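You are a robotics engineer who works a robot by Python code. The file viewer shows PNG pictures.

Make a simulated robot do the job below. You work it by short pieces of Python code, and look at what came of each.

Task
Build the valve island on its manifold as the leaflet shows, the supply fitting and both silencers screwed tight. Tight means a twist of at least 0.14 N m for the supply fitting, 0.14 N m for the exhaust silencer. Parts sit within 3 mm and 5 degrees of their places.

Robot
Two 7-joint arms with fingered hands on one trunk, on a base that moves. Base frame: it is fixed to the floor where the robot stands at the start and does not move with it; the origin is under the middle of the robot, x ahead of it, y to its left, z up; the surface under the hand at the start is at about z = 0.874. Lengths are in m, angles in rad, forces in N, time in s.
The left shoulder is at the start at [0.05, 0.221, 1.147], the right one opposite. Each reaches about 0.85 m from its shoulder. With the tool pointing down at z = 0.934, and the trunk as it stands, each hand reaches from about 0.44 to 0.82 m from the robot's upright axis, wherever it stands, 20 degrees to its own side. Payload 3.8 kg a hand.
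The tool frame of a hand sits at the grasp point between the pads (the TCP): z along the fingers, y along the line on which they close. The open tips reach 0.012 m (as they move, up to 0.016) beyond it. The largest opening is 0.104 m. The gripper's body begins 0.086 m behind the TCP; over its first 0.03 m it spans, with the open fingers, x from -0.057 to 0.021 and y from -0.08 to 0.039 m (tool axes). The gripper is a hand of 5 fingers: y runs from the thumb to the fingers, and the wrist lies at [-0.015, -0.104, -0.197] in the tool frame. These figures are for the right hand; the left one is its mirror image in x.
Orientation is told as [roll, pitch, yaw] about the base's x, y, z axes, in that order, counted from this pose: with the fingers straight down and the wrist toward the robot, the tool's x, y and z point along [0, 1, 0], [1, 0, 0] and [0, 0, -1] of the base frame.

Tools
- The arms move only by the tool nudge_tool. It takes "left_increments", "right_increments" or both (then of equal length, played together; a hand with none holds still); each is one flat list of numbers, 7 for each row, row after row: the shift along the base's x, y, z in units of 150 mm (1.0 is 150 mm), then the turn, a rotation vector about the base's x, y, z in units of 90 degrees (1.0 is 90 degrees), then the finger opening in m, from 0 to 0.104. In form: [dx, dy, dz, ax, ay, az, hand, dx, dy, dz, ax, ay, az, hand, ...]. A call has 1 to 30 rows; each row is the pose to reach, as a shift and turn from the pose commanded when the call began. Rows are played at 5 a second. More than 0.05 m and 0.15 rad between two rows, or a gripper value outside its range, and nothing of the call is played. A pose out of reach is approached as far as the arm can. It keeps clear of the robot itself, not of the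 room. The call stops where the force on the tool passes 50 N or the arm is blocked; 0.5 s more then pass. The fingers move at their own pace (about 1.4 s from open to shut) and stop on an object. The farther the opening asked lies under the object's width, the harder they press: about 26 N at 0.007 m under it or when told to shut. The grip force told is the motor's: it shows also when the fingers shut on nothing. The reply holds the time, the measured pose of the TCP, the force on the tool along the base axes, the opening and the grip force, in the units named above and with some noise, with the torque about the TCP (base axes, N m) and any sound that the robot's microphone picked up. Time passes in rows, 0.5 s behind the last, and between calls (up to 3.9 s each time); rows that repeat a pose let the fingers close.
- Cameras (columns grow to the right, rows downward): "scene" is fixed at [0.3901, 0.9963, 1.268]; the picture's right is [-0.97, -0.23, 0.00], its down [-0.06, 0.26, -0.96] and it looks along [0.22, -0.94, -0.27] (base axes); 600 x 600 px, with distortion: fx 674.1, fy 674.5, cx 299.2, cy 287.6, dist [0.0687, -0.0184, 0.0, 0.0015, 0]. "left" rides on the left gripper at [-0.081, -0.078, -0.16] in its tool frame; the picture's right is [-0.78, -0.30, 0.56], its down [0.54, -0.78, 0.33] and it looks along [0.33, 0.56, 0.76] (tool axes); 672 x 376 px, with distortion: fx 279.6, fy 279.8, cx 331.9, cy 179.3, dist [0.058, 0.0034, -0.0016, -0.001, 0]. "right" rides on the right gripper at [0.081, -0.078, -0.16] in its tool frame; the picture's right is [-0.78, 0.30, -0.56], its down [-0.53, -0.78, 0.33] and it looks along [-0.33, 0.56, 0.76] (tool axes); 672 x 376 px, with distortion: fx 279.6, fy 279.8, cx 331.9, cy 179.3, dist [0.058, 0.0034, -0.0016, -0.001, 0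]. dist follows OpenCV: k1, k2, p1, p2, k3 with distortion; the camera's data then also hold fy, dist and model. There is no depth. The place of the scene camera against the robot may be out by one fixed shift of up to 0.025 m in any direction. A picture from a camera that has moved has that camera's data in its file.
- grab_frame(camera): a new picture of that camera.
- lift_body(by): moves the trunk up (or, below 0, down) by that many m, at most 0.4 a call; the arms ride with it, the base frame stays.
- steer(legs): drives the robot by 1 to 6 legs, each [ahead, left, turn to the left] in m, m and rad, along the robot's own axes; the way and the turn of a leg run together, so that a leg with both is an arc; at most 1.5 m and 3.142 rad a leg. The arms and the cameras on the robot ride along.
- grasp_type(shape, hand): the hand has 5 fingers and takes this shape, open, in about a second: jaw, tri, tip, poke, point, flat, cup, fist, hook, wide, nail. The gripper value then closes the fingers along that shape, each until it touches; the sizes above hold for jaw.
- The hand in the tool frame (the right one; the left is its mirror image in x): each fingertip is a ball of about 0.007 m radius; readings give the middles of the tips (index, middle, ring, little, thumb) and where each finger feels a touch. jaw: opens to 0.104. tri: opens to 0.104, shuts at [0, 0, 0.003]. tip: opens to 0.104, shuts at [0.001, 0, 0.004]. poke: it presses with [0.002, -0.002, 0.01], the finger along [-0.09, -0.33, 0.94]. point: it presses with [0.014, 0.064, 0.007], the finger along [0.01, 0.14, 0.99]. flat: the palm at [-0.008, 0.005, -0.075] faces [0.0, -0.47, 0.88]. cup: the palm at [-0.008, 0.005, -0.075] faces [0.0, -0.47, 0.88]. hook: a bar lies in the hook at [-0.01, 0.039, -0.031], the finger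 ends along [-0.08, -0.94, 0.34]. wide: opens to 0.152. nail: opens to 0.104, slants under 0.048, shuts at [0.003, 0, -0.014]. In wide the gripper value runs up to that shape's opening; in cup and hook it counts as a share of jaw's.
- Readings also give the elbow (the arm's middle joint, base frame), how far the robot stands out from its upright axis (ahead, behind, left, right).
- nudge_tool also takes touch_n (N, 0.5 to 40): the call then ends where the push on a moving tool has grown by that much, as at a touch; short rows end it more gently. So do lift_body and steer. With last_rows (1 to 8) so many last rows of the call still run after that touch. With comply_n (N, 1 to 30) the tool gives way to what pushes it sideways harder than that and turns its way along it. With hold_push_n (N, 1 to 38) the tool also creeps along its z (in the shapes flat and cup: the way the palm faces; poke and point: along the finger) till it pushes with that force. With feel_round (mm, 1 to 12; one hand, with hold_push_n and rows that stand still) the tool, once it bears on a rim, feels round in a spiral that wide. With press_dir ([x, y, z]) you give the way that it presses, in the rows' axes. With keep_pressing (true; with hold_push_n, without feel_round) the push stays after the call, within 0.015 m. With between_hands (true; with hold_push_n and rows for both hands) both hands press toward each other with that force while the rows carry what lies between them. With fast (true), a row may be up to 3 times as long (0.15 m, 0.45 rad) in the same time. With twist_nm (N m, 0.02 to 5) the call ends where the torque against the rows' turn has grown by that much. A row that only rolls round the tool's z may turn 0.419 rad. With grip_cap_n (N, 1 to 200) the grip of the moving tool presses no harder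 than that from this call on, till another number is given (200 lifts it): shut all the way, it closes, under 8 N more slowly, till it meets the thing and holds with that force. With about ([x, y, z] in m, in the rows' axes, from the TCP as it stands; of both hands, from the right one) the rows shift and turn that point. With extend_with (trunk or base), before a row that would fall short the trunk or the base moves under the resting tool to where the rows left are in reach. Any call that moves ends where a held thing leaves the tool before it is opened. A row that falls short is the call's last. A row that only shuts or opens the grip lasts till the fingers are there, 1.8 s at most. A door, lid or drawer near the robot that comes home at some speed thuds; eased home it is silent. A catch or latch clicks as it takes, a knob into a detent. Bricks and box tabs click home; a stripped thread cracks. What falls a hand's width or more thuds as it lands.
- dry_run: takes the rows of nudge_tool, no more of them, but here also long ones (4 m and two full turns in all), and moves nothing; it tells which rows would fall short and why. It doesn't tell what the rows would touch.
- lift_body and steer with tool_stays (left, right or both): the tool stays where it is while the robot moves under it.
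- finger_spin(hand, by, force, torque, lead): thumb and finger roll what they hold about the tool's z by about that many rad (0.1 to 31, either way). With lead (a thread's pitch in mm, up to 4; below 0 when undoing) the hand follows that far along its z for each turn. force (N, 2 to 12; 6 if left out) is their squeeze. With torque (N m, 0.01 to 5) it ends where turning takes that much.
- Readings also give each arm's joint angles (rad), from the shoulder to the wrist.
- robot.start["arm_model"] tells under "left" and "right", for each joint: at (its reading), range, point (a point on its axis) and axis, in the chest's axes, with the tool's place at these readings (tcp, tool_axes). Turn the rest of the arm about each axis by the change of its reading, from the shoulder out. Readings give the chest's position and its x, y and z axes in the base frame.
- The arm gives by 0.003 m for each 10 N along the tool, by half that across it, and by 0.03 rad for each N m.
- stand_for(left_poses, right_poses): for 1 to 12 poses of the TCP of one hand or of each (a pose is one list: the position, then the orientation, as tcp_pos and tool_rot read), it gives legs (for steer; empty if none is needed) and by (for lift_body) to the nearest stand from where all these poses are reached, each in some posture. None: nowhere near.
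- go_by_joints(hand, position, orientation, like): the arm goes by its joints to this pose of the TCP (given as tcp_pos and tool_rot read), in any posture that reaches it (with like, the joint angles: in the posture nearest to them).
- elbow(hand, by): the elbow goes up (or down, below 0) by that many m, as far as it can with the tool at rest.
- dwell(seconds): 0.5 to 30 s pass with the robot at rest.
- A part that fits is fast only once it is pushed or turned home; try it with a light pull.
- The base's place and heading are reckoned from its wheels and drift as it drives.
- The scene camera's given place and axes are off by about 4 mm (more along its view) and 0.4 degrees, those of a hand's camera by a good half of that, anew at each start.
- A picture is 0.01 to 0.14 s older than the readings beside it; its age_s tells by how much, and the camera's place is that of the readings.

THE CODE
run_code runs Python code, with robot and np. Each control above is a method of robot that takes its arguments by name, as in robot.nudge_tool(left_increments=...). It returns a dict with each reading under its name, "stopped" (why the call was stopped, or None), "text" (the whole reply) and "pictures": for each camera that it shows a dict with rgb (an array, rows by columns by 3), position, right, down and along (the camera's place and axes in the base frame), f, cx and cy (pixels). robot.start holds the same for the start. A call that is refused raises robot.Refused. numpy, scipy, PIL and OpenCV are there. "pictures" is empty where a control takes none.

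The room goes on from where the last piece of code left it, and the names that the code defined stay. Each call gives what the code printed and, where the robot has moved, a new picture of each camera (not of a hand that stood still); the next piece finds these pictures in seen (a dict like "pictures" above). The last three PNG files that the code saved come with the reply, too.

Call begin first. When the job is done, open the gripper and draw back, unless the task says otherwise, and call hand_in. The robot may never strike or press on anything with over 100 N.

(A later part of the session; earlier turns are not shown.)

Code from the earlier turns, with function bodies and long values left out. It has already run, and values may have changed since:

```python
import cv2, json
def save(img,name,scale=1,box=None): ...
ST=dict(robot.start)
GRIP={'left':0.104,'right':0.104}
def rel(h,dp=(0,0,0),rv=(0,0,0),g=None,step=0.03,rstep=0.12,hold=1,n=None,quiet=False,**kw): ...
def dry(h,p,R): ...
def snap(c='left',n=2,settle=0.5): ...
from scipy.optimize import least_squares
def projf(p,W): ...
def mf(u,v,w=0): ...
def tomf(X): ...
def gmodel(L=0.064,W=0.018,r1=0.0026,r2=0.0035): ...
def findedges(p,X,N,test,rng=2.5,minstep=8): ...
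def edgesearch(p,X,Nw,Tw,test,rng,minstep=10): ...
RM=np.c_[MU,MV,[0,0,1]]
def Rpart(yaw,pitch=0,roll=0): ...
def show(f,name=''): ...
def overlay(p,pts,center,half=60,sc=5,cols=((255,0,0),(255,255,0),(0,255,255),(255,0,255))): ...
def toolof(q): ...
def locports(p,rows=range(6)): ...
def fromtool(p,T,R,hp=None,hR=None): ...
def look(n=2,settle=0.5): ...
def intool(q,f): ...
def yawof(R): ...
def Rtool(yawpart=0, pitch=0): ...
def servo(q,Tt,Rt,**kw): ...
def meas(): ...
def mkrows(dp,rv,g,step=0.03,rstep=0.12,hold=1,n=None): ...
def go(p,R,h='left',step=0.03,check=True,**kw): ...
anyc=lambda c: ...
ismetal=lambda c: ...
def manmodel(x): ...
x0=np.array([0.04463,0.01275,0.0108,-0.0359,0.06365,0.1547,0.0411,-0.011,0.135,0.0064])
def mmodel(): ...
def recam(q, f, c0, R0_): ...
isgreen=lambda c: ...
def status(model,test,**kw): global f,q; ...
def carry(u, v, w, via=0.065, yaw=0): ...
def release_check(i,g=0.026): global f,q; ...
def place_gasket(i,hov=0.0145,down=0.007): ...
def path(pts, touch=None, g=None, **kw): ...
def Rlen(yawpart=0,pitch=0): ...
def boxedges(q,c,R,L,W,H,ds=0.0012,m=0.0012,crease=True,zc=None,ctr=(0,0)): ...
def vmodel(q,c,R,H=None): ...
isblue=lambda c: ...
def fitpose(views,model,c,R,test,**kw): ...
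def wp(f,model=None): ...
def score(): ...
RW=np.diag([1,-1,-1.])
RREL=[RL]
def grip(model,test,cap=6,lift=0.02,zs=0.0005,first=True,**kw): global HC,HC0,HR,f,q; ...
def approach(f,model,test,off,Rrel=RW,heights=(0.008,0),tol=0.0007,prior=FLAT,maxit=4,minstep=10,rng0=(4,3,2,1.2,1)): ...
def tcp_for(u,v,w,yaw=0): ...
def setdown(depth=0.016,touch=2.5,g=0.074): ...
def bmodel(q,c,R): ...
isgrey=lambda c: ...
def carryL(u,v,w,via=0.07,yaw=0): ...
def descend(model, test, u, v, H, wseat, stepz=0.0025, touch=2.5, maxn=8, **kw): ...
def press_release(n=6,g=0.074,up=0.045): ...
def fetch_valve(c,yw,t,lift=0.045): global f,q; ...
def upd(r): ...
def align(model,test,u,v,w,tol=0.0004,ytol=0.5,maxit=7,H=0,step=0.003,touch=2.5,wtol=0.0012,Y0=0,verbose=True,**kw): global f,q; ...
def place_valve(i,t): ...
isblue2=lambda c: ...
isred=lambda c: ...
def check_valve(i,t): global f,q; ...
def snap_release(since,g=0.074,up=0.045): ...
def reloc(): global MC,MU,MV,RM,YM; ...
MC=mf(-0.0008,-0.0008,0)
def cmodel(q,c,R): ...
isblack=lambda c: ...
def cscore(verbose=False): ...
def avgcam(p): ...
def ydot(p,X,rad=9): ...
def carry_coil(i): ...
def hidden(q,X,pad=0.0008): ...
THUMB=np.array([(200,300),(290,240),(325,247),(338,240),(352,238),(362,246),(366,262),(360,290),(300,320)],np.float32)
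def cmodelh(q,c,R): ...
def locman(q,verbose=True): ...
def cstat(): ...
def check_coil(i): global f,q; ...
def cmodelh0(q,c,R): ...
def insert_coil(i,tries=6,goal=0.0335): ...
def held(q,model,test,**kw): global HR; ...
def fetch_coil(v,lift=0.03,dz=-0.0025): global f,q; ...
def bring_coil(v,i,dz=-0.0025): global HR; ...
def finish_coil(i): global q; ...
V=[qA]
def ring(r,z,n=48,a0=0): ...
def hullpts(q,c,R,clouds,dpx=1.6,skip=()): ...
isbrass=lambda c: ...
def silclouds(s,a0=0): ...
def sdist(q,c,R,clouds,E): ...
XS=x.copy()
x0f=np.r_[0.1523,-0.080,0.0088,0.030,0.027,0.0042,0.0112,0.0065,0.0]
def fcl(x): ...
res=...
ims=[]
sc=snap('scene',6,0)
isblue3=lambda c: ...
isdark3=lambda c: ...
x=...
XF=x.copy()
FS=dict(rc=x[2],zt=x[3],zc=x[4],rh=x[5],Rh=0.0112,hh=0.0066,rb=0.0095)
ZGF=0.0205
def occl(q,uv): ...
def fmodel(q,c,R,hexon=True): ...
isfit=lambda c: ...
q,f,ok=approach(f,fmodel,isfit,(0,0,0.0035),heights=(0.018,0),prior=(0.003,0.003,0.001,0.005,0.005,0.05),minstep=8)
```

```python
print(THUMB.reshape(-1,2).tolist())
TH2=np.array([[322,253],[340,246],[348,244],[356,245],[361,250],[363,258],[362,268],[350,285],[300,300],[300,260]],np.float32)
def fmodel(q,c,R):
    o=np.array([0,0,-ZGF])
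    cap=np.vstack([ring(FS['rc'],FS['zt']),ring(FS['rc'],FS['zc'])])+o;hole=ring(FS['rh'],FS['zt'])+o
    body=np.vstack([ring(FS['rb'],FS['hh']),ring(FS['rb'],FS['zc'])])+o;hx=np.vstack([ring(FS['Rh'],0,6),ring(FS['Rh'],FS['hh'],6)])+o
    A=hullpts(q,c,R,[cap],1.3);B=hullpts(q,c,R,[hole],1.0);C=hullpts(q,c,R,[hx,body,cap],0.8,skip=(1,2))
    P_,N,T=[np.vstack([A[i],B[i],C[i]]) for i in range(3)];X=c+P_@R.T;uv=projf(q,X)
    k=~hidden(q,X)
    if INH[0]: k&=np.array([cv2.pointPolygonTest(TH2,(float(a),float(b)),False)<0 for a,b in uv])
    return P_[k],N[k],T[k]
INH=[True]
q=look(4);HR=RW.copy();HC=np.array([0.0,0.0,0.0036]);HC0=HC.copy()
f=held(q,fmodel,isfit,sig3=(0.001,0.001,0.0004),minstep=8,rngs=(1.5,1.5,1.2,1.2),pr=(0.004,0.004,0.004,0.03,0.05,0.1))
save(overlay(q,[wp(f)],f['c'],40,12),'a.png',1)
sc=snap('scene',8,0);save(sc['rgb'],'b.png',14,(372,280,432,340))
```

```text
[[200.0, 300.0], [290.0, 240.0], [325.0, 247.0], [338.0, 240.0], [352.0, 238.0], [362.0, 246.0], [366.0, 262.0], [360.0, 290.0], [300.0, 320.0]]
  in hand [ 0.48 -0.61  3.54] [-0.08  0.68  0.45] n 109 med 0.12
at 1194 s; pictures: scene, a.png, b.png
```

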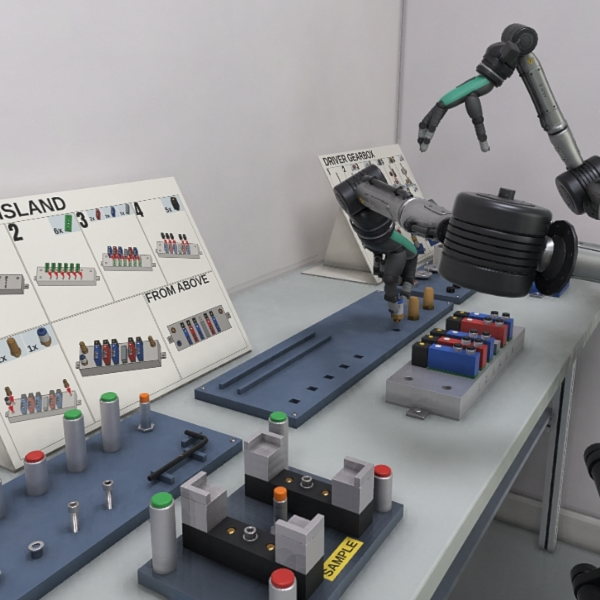

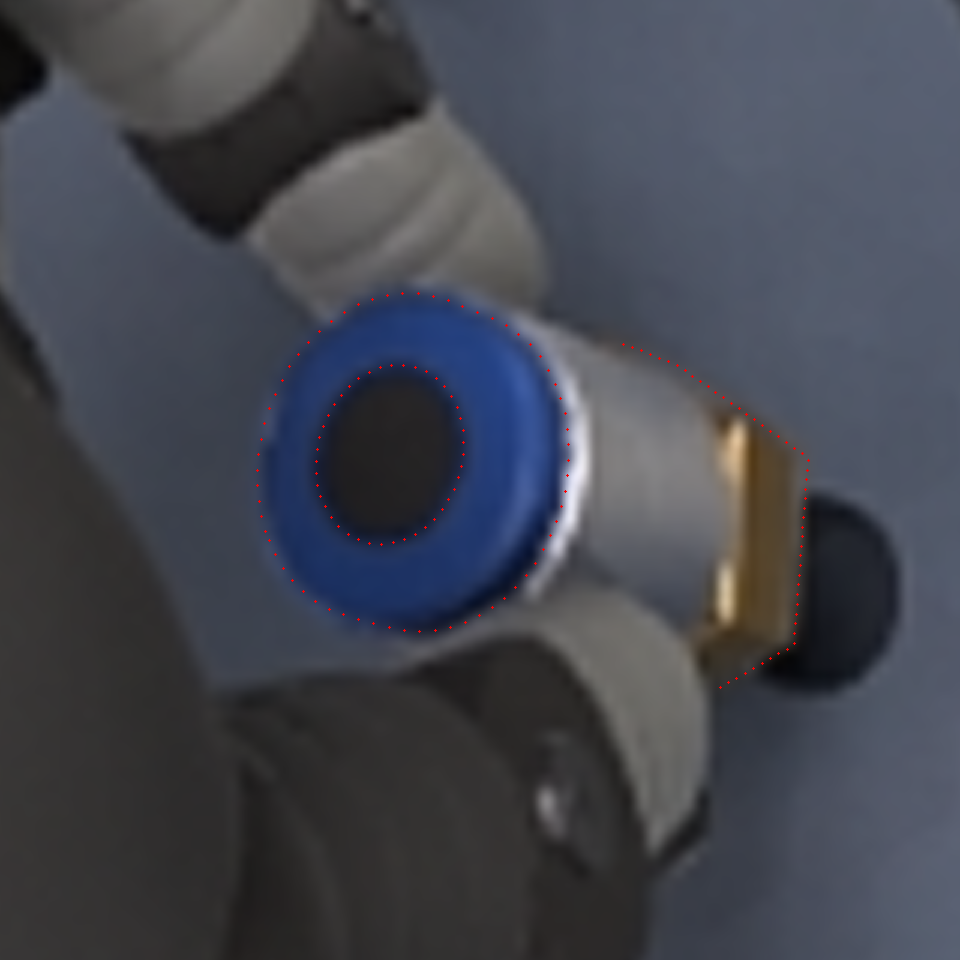

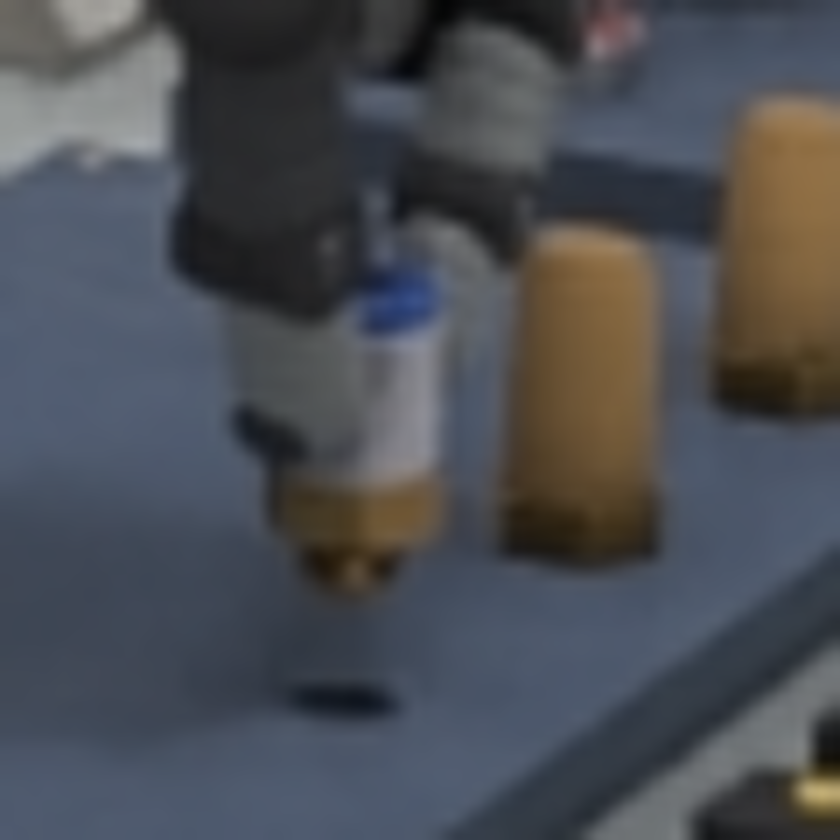

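```python
parts=manmodel(x0);HOLE=[parts[7+j][0].mean(0)[:2] for j in range(3)];print(HOLE,[np.linalg.norm(parts[7+j][0][0]-parts[7+j][0].mean(0)) for j in range(3)])
HC0=HC.copy()
FK=dict(sig3=(0.0006,0.0006,0.0003),minstep=8,rngs=(1.5,1.5,1.2,1.2),pr=(0.004,0.004,0.004,0.015,0.03,0.1))
t=tomf(ST['left_tcp_pos']);rel('left',(0,0,0.095-t[2]),step=0.012,quiet=True)
Tt,Rt=tcp_for(*HOLE[2],0.09);go(Tt,Rt,step=0.02);print(ST['left_elbow'])
Tt,Rt=tcp_for(*HOLE[2],0.055);go(Tt,Rt,step=0.008);print(ST['left_elbow'],ST['left_joint angles'] if 'left_joint angles' in ST else [k for k in ST])
status(fmodel,isfit,**FK)
save(overlay(q,[wp(f),MC+mmodel()[0]@RM.T],f['c'],100,5),'a.png',1)
```

```text
[array([0.0411, 0.135 ]), array([ 0.0411, -0.135 ]), array([-0.011,  0.135])] [np.float64(0.00640000000000001), np.float64(0.00640000000000001), np.float64(0.0064)]
[0.2054, 0.4813, 1.0953]
[0.1998, 0.4842, 1.0838] [2.082, 1.215, -1.553, 2.026, 2.321, -1.433, -1.047]
  in hand [ 1.2  -0.37  3.36] [ 0.66 -0.86  0.99] n 111 med 0.09
   part at [-10.45 135.85  56.95] rpy [ 0.93 -0.83  1.12] tcp [-11.65 135.47  60.3 ] F [-0.14, 0.02, -0.14] [[-0.0003, 0.009, 0.0044], None, None, None, [-0.0002, -0.0114, 0.0029]]
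at 1202 s; pictures: scene, left, a.png
```

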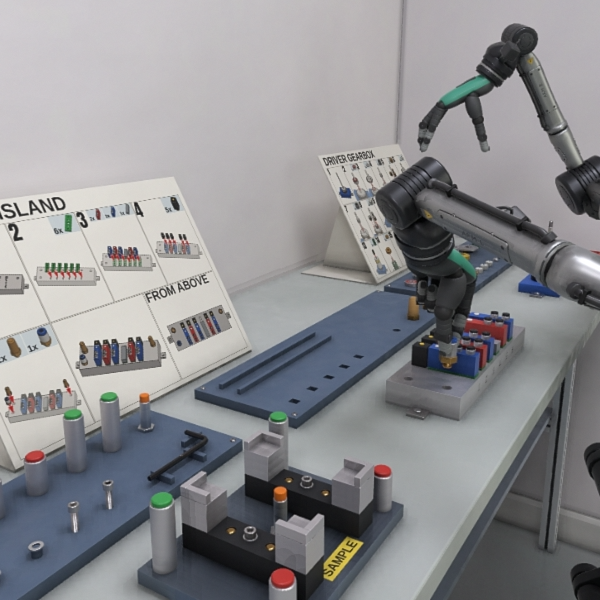

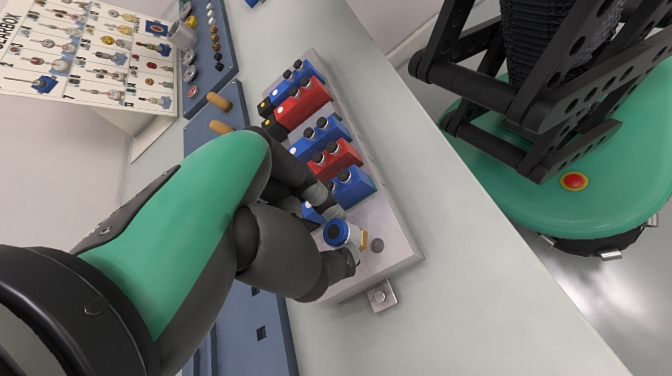

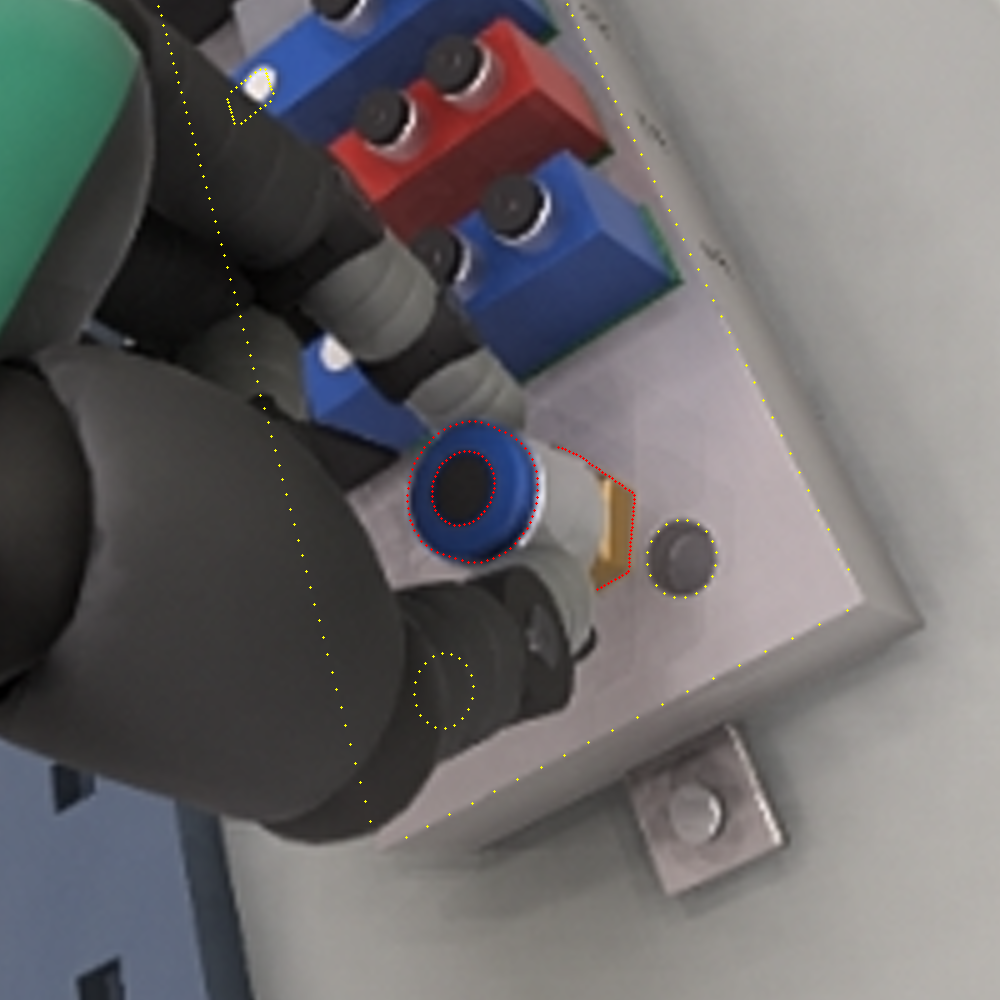

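```python
am=robot.start['arm_model']['left']
js=am['joints'] if isinstance(am,dict) and 'joints' in am else am
try:
    print([j['range'] for j in js])
except Exception as e: print(am)
T=np.array(ST['left_tcp_pos'])
for yw in(-60,-45,-30,-15,15,30,45):
    print(yw,dry('left',mf(*HOLE[2],0.026),Rtool(yw))['text'][:160].replace('\n',' '))
```

```text
{'at': [1.35263, 1.09903, -0.33057, 2.12441, 1.36118, -2.0101, 0.71541], 'range': [[-1.15192, 2.96706], [-0.40143, 2.56563], [-2.56563, 2.56563], [0.03491, 2.51327], [-2.86234, 2.86234], [-2.00713, 2.00713], [-3.00197, 3.00197]], 'point': [[0.0397, 0.152, 0.0002], [0.0397, 0.2211, 0.0002], [0.0786, 0.2991, -0.0084], [0.1837, 0.4768, -0.003], [0.2214, 0.4346, 0.0902], [0.2617, 0.3021, 0.265], [0.3007, 0.3021, 0.2262]], 'axis': [[0.0, -1.0, 0.0], [0.2162, 0.0, 0.9763], [-0.4437, -0.8908, 0.0982], [0.7524, -0.4299, -0.4992], [-0.1808, 0.5939, -0.7839], [-0.463, -0.7546, -0.4649], [-0.7085, -0.0001, 0.7057]], 'slides': [False, False, False, False, False, False, False], 'tcp': [0.3929, 0.2872, 0.0845], 'tool_axes': [[0.0001, 1.0, 0.0003], [0.99, -0.0001, 0.1411], [0.1411, 0.0003, -0.99]]}
-60 every row is in reach left fingertips at the last pose, as now bent (base frame): [[0.38, 0.169, 0.915], [0.398, 0.165, 0.977], [0.402, 0.148, 0.984], [0.406, 0
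-45 every row is in reach left fingertips at the last pose, as now bent (base frame): [[0.381, 0.166, 0.915], [0.399, 0.166, 0.977], [0.408, 0.151, 0.984], [0.415, 
-30 every row is in reach left fingertips at the last pose, as now bent (base frame): [[0.383, 0.163, 0.915], [0.401, 0.168, 0.977], [0.413, 0.156, 0.984], [0.422, 
-15 every row is in reach left fingertips at the last pose, as now bent (base frame): [[0.386, 0.161, 0.915], [0.401, 0.17, 0.977], [0.416, 0.161, 0.984], [0.427, 0
15 every row is in reach left fingertips at the last pose, as now bent (base frame): [[0.392, 0.159, 0.915], [0.401, 0.175, 0.977], [0.418, 0.174, 0.984], [0.43, 0
30 every row is in reach left fingertips at the last pose, as now bent (base frame): [[0.395, 0.159, 0.915], [0.4, 0.177, 0.977], [0.417, 0.181, 0.984], [0.428, 0.
45 every row is in reach left fingertips at the last pose, as now bent (base frame): [[0.399, 0.16, 0.915], [0.399, 0.178, 0.977], [0.413, 0.187, 0.984], [0.423, 0
at 1202 s; pictures: scene
```

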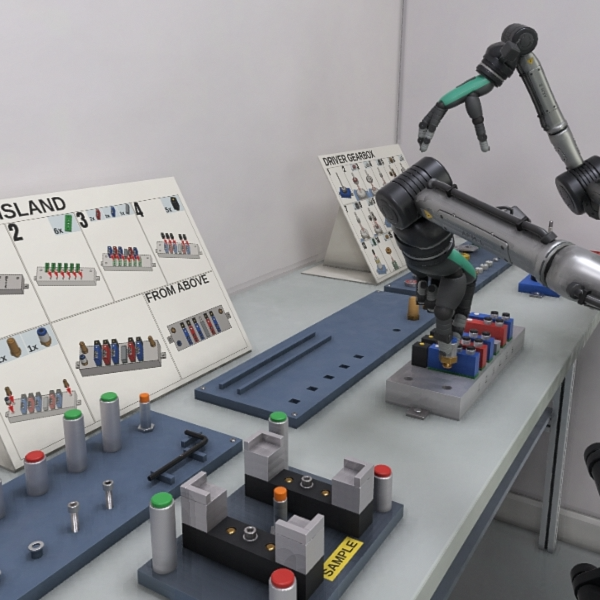

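```python
def align2(model,test,u,v,w,H,tol=0.0005,wtol=0.0012,maxit=6,**kw):
    global q,f
    for it in range(maxit+1):
        q=locman(look(),False);f=held(q,model,test,**kw)
        c=tomf(f['c']);b=tomf(f['c']-f['R'][:,2]*H);e=np.array([u-b[0],v-b[1],w-c[2]])
        print('   part at',(c*1000).round(2),'err',(e*1000).round(2),'axis',np.degrees(RM.T@f['R'][:,2])[:2].round(2),'F',ST['left_mean force'],'man n',q['man']['n'],'%.2f'%q['man']['med'])
        if np.abs(e[:2]).max()<tol and abs(e[2])<wtol: return True
        if it==maxit: return False
        if it>=1: e[:2]*=0.75
        if np.linalg.norm(e)<0.0012: r=path([e+[0,0,0.002]]*2+[e]*2,touch=2.5)
        else: r=rel('left',RM@e,step=0.003,touch_n=2.5,quiet=True)
        if r['stopped']: return False
ok=align2(fmodel,isfit,*HOLE[2],0.038,H=0.026,tol=0.0008,**FK)
ok=align2(fmodel,isfit,*HOLE[2],0.032,H=0.026,tol=0.0004,**FK);print(ok)
save(overlay(q,[wp(f),MC+mmodel()[0]@RM.T],f['c'],70,7),'a.png',1)
sc=snap('scene',8,0);save(sc['rgb'],'b.png',12,(412,340,482,410))
```

```text
in hand [ 1.2  -0.37  3.36] [ 0.75 -0.97  1.47] n 110 med 0.08
   part at [-10.47 135.86  57.01] err [ -0.96  -1.34 -19.01] axis [-0.94 -1.06] F [-0.07, 0.19, -0.66] man n 141 0.18
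  in hand [ 1.11 -0.55  3.43] [ 1.86 -0.41  5.72] n 117 med 0.10
   part at [-10.92 134.59  38.5 ] err [-0.15 -0.57 -0.5 ] axis [-0.17 -2.16] F [-0.36, 0.11, 0.0] man n 136 0.17
  in hand [ 1.12 -0.57  3.39] [ 2.01 -0.53  6.57] n 109 med 0.10
   part at [-10.86 134.55  38.39] err [-0.25 -0.59 -6.39] axis [-0.24 -2.29] F [-0.09, -0.01, -0.44] man n 136 0.19
  in hand [ 1.13 -0.56  3.39] [ 2.03 -0.59  6.8 ] n 110 med 0.09
   part at [-11.6  133.83  32.21] err [ 0.49  0.12 -0.21] axis [-0.24 -2.31] F [0.09, 0.71, -0.09] man n 127 0.21
  in hand [ 1.1  -0.48  3.4 ] [ 1.59 -0.31  6.3 ] n 111 med 0.11
   part at [-10.38 134.24  31.  ] err [-0.67 -0.06  1.  ] axis [-0.1  -1.82] F [-0.3, 0.15, -0.23] man n 124 0.15
  in hand [ 1.1  -0.44  3.45] [ 1.32 -0.3   6.39] n 116 med 0.11
   part at [-11.24 134.78  31.84] err [ 0.21 -0.5   0.16] axis [-0.06 -1.58] F [-0.05, 0.37, -0.32] man n 124 0.18
  in hand [ 0.69 -0.74  3.43] [ 2.09 -0.34 10.31] n 116 med 0.13
   part at [-11.2  133.99  33.86] err [ 0.28 -0.06 -1.86] axis [ 0.17 -2.36] F [-0.05, 0.33, -0.64] man n 131 0.15
  in hand [ 0.71 -0.69  3.46] [ 1.99 -0.42 10.91] n 116 med 0.10
   part at [-10.89 134.32  31.03] err [-0.09 -0.35  0.97] axis [ 0.05 -2.26] F [-0.13, -0.19, -0.08] man n 124 0.18
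True
at 1212 s; pictures: scene, left, a.png, b.png
```

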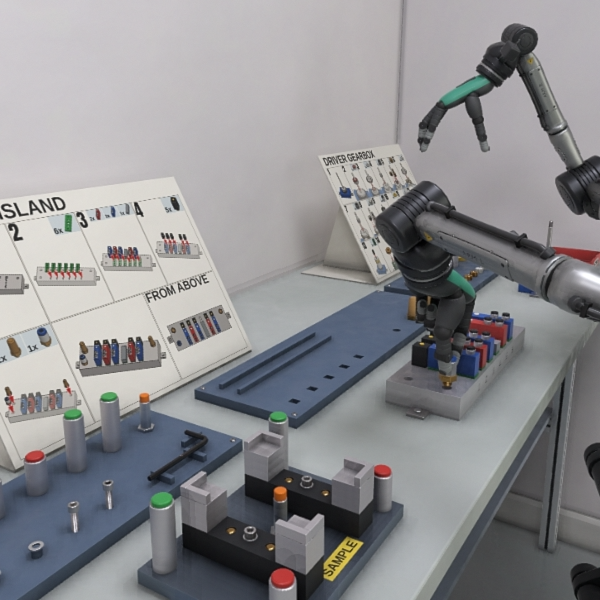

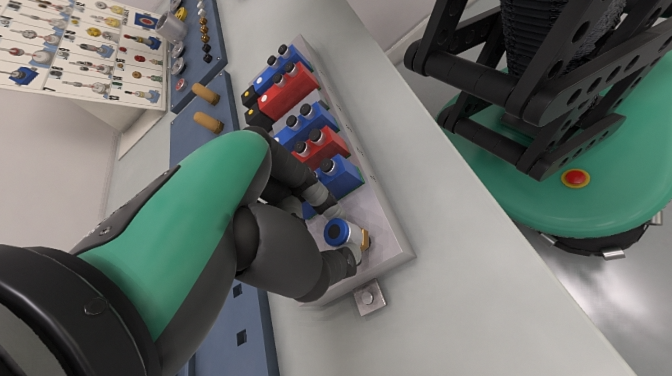

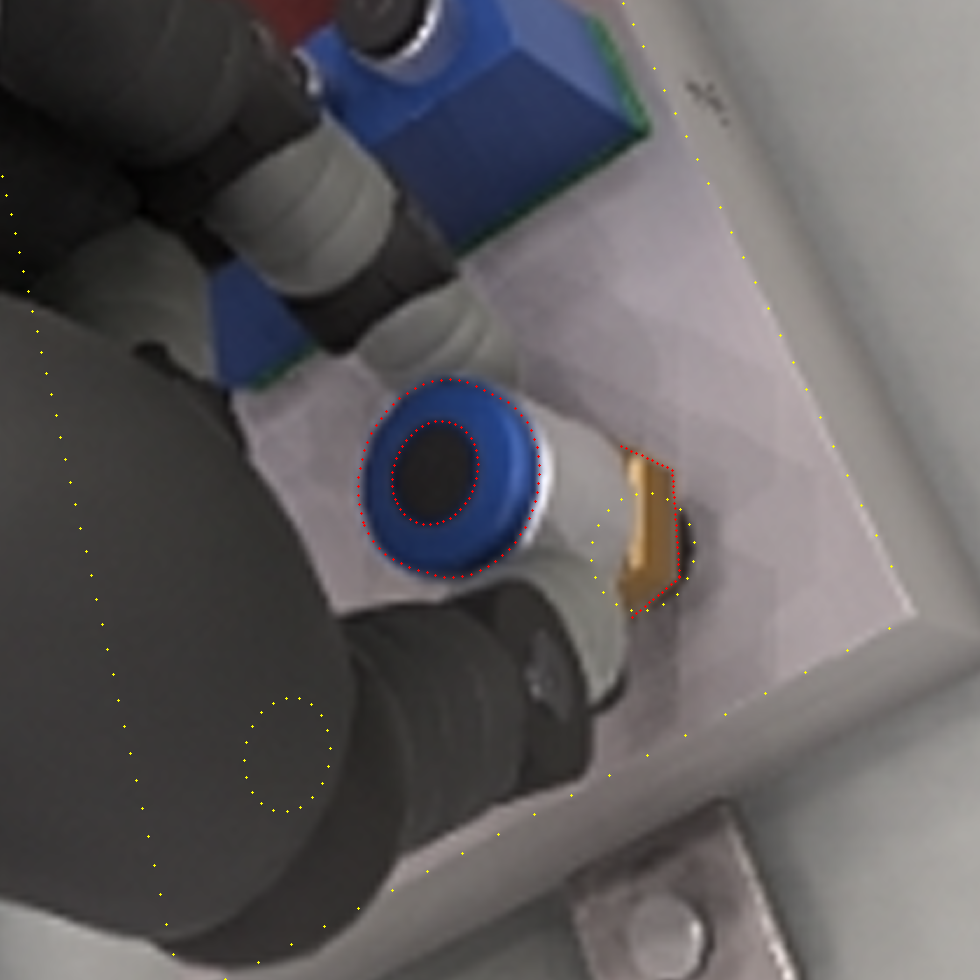

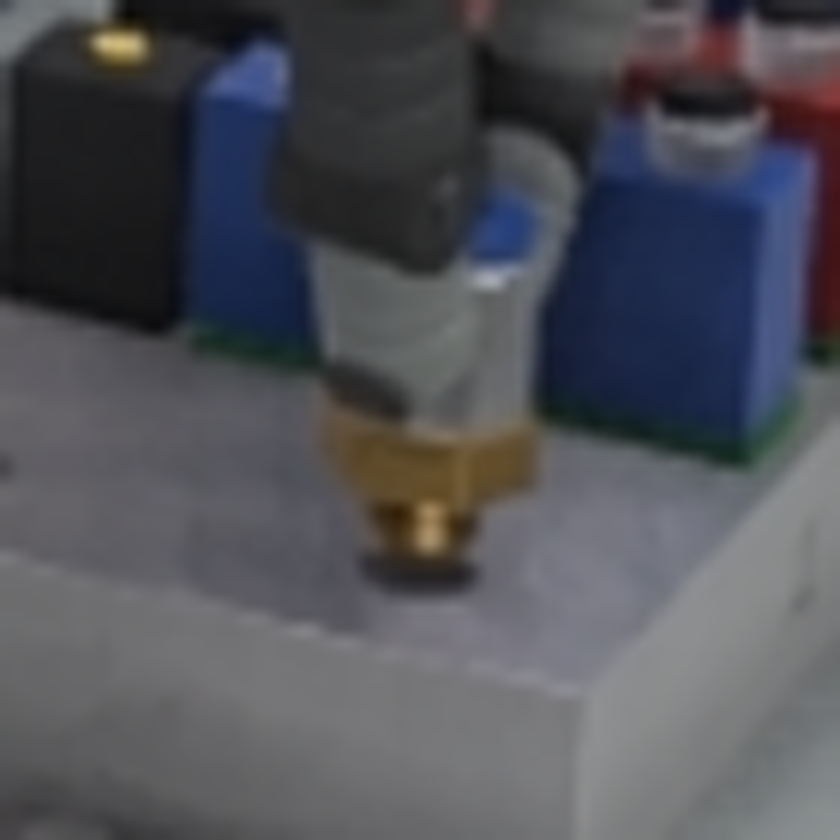

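```python
def lower(model,test,hole,H,dz,touch=2.0,**kw):
    b=tomf(f['c']-f['R'][:,2]*H);e=np.clip([hole[0]-b[0],hole[1]-b[1]],-0.0008,0.0008)*0.6;n=int(np.ceil(dz/0.001))
    r=path([(e[0],e[1],-dz*(j+1)/n) for j in range(n)]+[(e[0],e[1],-dz)],touch=touch)
    status(model,test,**kw);print('     stub at',(tomf(f['c']-f['R'][:,2]*H)*1000).round(2));return r
r=lower(fmodel,isfit,HOLE[2],0.026,0.005,**FK)
if not(r['stopped'] and ST['left_mean force'][2]>0.8): r=lower(fmodel,isfit,HOLE[2],0.026,0.003,**FK)
save(overlay(q,[wp(f),MC+mmodel()[0]@RM.T],f['c'],70,7),'a.png',1)
sc=snap('scene',8,0);save(sc['rgb'],'b.png',12,(412,340,482,410))
```

```text
stopped in row 6 (left hand): the force on the tool changed by as much as was asked; the c
  in hand [ 1.27 -1.06  3.55] [-0.3   0.14  6.09] n 112 med 0.10
   part at [-10.5  133.75  24.74] rpy [-0.07  0.26  6.23] tcp [-11.76 132.68  28.29] F [1.45, 0.91, -1.09] [[0.0009, 0.0079, 0.0044], None, None, None, [-0.0005, -0.0114, 0.0025]]
     stub at [-10.61 133.71  -1.26]
   stopped in row 3 (left hand): the force on the tool changed by as much as was asked; the c
  in hand [ 1.17 -0.75  3.5 ] [-0.89  0.13  2.51] n 115 med 0.09
   part at [-10.68 133.87  24.69] rpy [-0.65  0.24  2.73] tcp [-11.84 133.1   28.18] F [-0.2, 0.49, 1.27] [[-0.0001, 0.0074, 0.0034], None, None, None, [0.0002, -0.0112, 0.0025]]
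     stub at [-10.78 133.57  -1.31]
at 1216 s; pictures: scene, left, a.png, b.png
```

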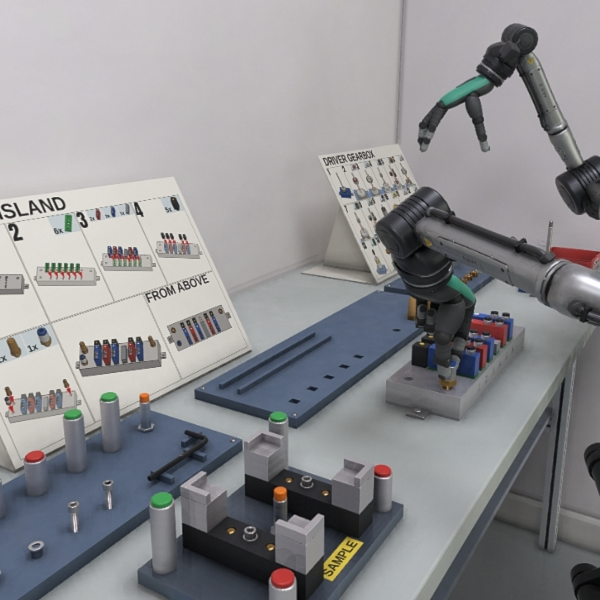

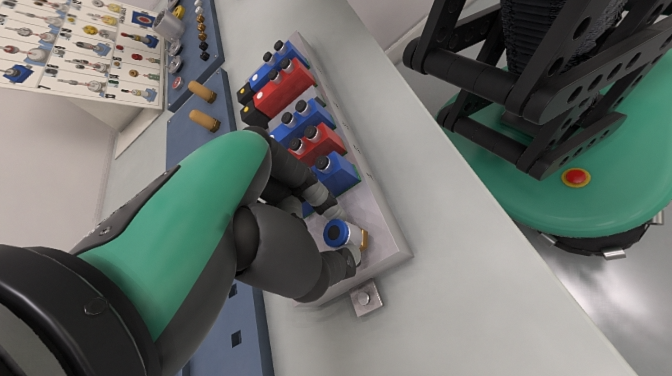

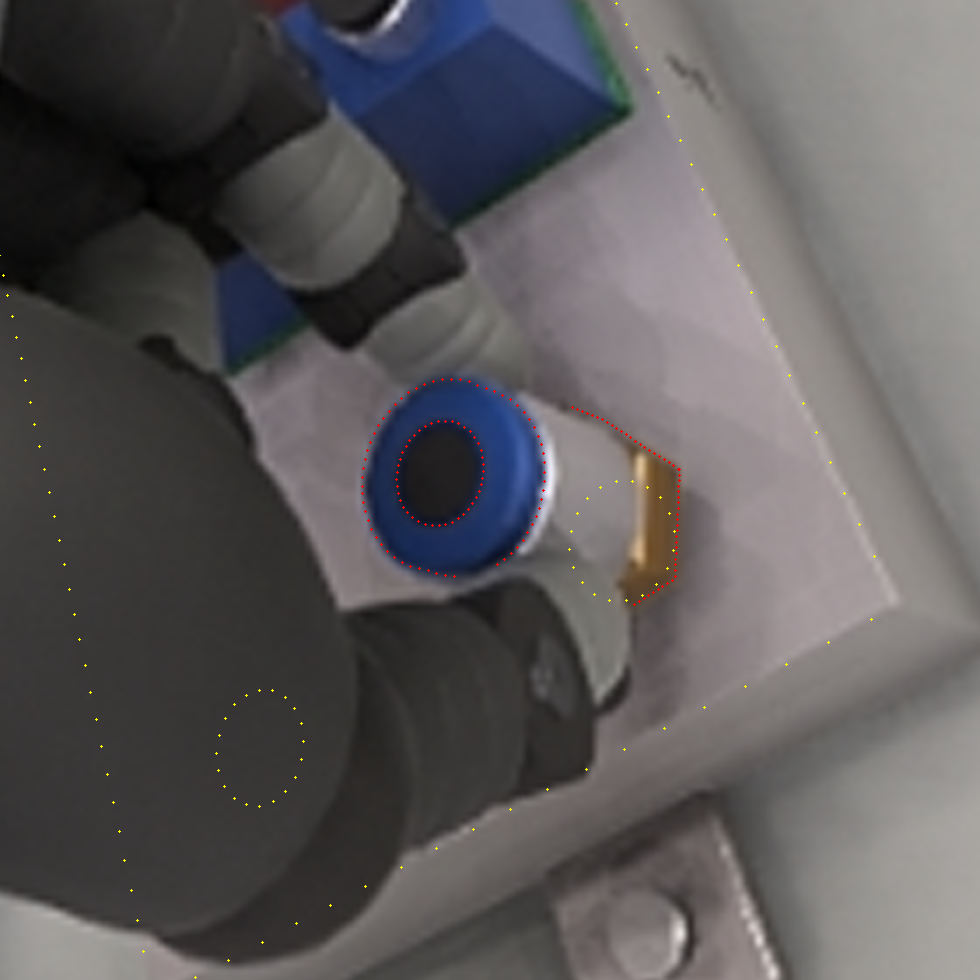

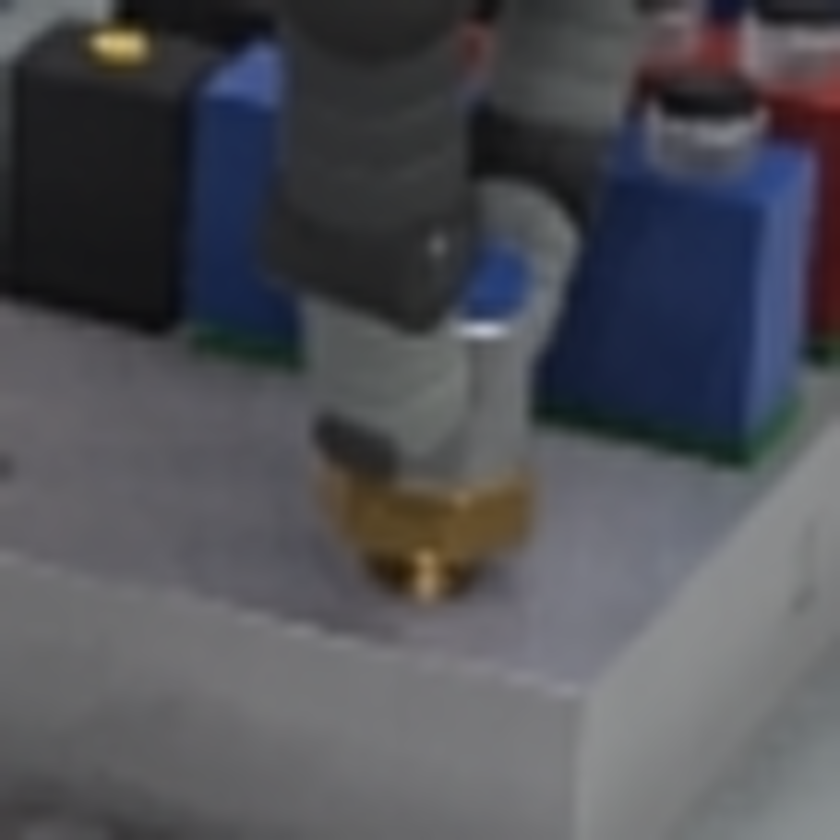

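```python
r=path([(0,0.0006,0),(0,0.0013,0),(0,0.0013,0)],touch=3);status(fmodel,isfit,**FK)
r=rel('left',hold=5,hold_push_n=2.5,press_dir=[0,0,-1]);status(fmodel,isfit,**FK)
sc=snap('scene',8,0);save(sc['rgb'],'b.png',12,(412,340,482,410))
```

```text
in hand [ 1.17 -0.51  3.44] [-1.11 -0.04  2.41] n 111 med 0.11
   part at [-10.56 133.42  24.93] rpy [-0.89  0.07  2.53] tcp [-11.72 132.89  28.36] F [-0.14, -1.56, -1.53] [[0.0, 0.0096, 0.0044], None, None, None, [0.0002, -0.0109, 0.0031]]
left t 1219.0 pos [0.3907 0.171  0.9212] rot [   0.      0.17 -108.52] F [-0.9, -0.5, 3.3] T [0.04, -0.01, 0.01] gap 0.0146 gf 7.8 stop None
  in hand [ 1.36 -0.31  3.34] [-0.64  0.29  4.95] n 117 med 0.14
   part at [-10.53 134.05  25.06] rpy [-0.36  0.26  5.09] tcp [-11.9  133.72  28.4 ] F [-0.6, -0.7, 2.8] [[-0.0006, 0.0096, 0.0049], None, None, None, [0.0, -0.011, 0.0027]]
at 1220 s; pictures: scene, b.png
```

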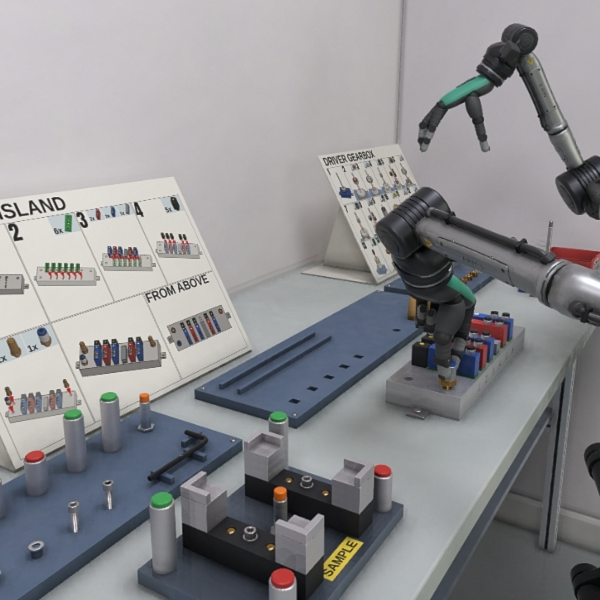

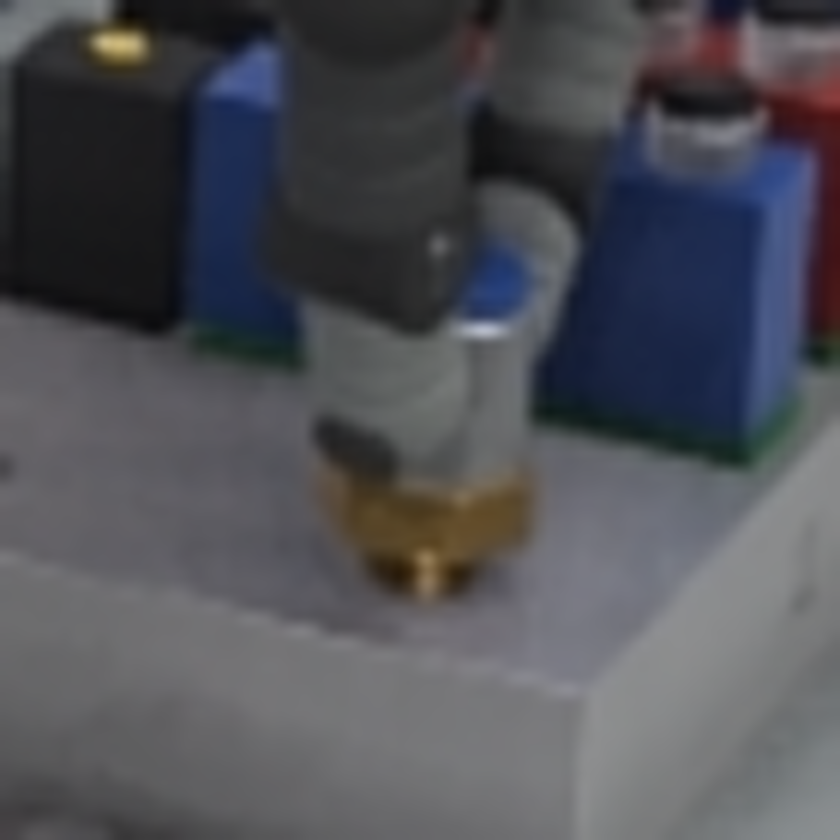

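```python
r=upd(robot.finger_spin(hand='left',by=3.14,force=6,torque=0.08,lead=1.5));print(r['text'])
GRIP['left']=None
def freefit(model,test,hole,w,yaws=(0,15,30,45),**kw):
    global q,f
    q=locman(look(3),False);best=None
    for y in yaws:
        g=fitpose(q,model,mf(hole[0],hole[1],w),Rpart(y),test,prior=(0.0008,0.0008,0.002,0.005,0.005,0.2),minstep=8,rngs=(2.5,2,1.5,1.2))
        sc_=sum(int((np.abs(((projf(q,wp(g))-e)*n).sum(1))[ok]<0.4).sum()) for ok,e,n in g['E'])/len(g['model'][0])
        if best is None or sc_>best[0]: best=(sc_,g)
    f=best[1];show(f,'score %.2f'%best[0]);print('   in tool',(intool(q,f)[0]*1000).round(2));return f
f=freefit(fmodel,isfit,HOLE[2],0.0245)
save(overlay(q,[wp(f)],f['c'],70,7),'a.png',1)
sc=snap('scene',8,0);save(sc['rgb'],'b.png',12,(412,340,482,410))
```

```text
time_s: 1234.2
left_tcp_pos: [0.3912, 0.1722, 0.9198]
left_tool_rot: [-0.002, 0.003, -1.894]
left_wrist_force: [0.1, 0.3, 0.3]
left_wrist_torque: [-0.02, -0.02, 0.01]
left_finger_gap: 0.0222
left_gripper_force: 0.0
left_shape: tip
left_fingertips: [[-0.0001, 0.0186, 0.0042], [0.0081, -0.0026, -0.0508], [0.0247, -0.0048, -0.0595], [0.0359, -0.007, -0.0647], [0.0008, -0.0219, 0.0033]]
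left_joint angles: [2.073, 1.232, -1.637, 2.058, 2.283, -1.365, -1.093]
left_elbow: [0.1981, 0.4885, 1.0797]
right_tcp_pos: [0.409, -0.4204, 1.1493]
right_tool_rot: [0.003, 0.004, 0.0]
right_wrist_force: [-0.7, -0.6, -0.4]
right_wrist_torque: [-0.01, 0.01, -0.02]
right_finger_gap: 0.1033
right_gripper_force: 0.1
right_shape: jaw
right_fingertips: [[0.0059, 0.0582, 0.0031], [-0.0111, 0.059, 0.0039], [-0.0275, 0.0593, -0.0002], [-0.0424, 0.0572, -0.0187], [-0.0003, -0.0596, 0.0019]]
right_joint angles: [1.702, 1.389, -0.428, 1.808, -1.609, 1.965, -2.806]
right_elbow: [0.143, -0.5065, 1.0669]
trunk travel left (down, up): [-0.141, 0.316]
robot x, y, heading: [-0.0075, -0.0025, 0.004]
stands out: [0.504, 0.324, 0.554, 0.572]
chest position: [0.0365, -0.001, 1.061]
chest axes: [[0.9662, -0.0003, -0.2577], [0.0004, 1.0, 0.0001], [0.2577, -0.0001, 0.9662]]
fingers rolled: 3.124
strokes: 7
score 0.66 mf(mm) [-10.99 134.39  24.04] rpy [-0.5  -0.04 -6.51] n 117 med 0.12 bias 0.02 sd [0.33 0.32 0.69] [0.18 0.17 0.91]
   in tool [0.63 0.19 2.58]
at 1235 s; pictures: scene, left, a.png, b.png
```

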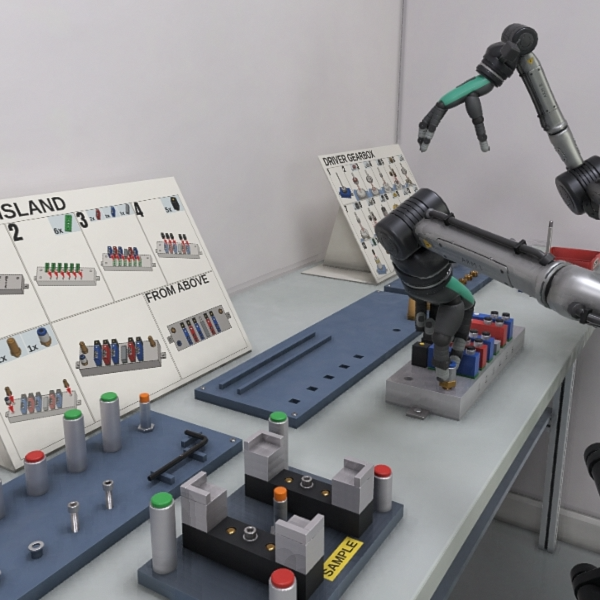

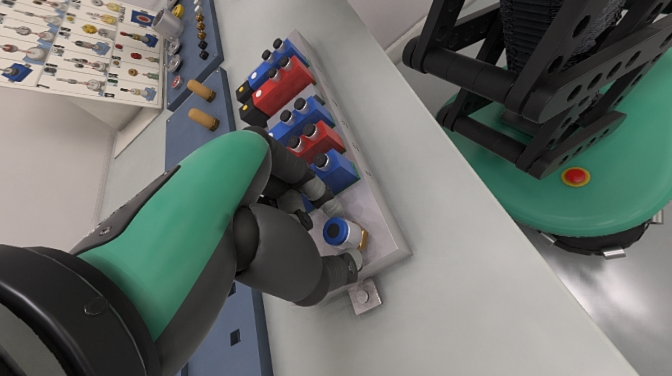

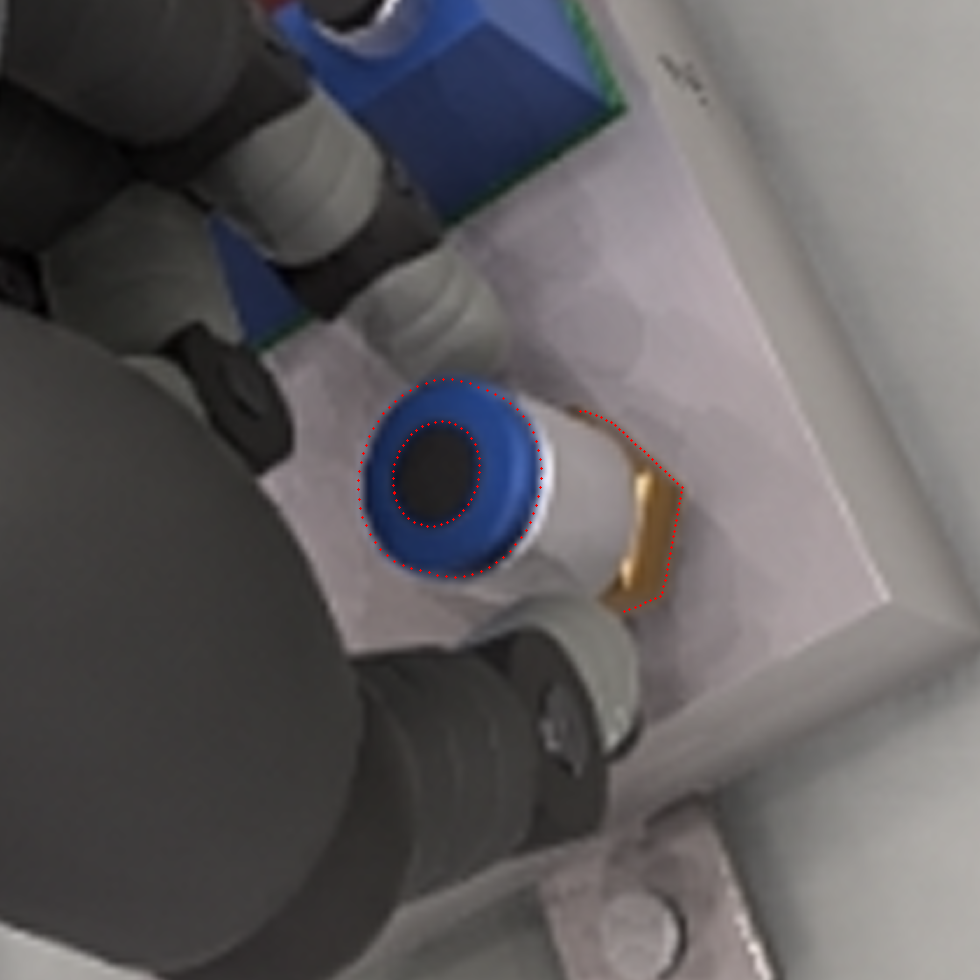

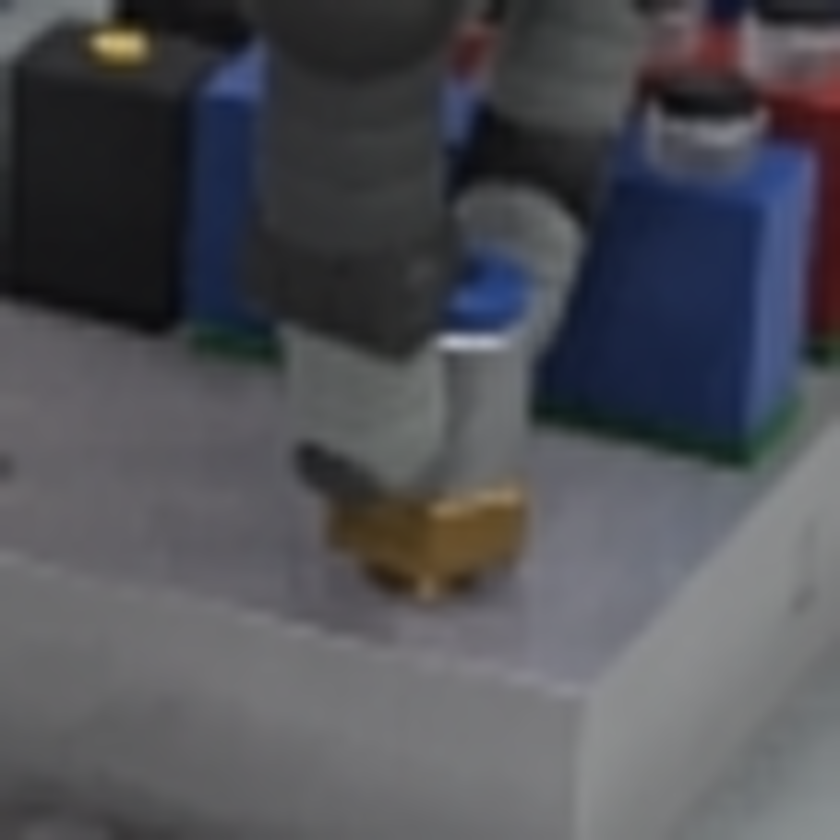

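```python
def spin(by,**kw):
    r=upd(robot.finger_spin(hand='left',by=by,**kw));GRIP['left']=float(ST['left_finger_gap'])
    L=r['text'].split('\n');print([l for l in L if not l.startswith(('right_','left_f','left_j','chest','stands','trunk','robot','left_s','left_e','left_g'))],ST['left_finger_gap'],r['stopped']);return r
r=spin(12.0,force=6,torque=0.08,lead=1.8)
f=freefit(fmodel,isfit,HOLE[2],0.0215)
save(overlay(q,[wp(f)],f['c'],70,7),'a.png',1)
sc=snap('scene',8,0);save(sc['rgb'],'b.png',12,(412,340,482,410))
```

```text
['time_s: 1286.3', 'left_tcp_pos: [0.3918, 0.1726, 0.9165]', 'left_tool_rot: [-0.002, 0.0, -1.898]', 'left_wrist_force: [-0.6, 0.1, 1.5]', 'left_wrist_torque: [0.0, -0.04, -0.04]', 'fingers rolled: 11.746', 'strokes: 20', 'stopped: the twist at the wrist rose to the torque asked for'] 0.0383 the twist at the wrist rose to the torque asked for
score 0.70 mf(mm) [-11.32 134.59  20.2 ] rpy [-0.08  0.32 25.05] n 122 med 0.09 bias -0.03 sd [0.12 0.44 0.67] [0.19 0.15 0.78]
   in tool [0.48 0.24 2.63]
at 1287 s; pictures: scene, left, a.png, b.png
```

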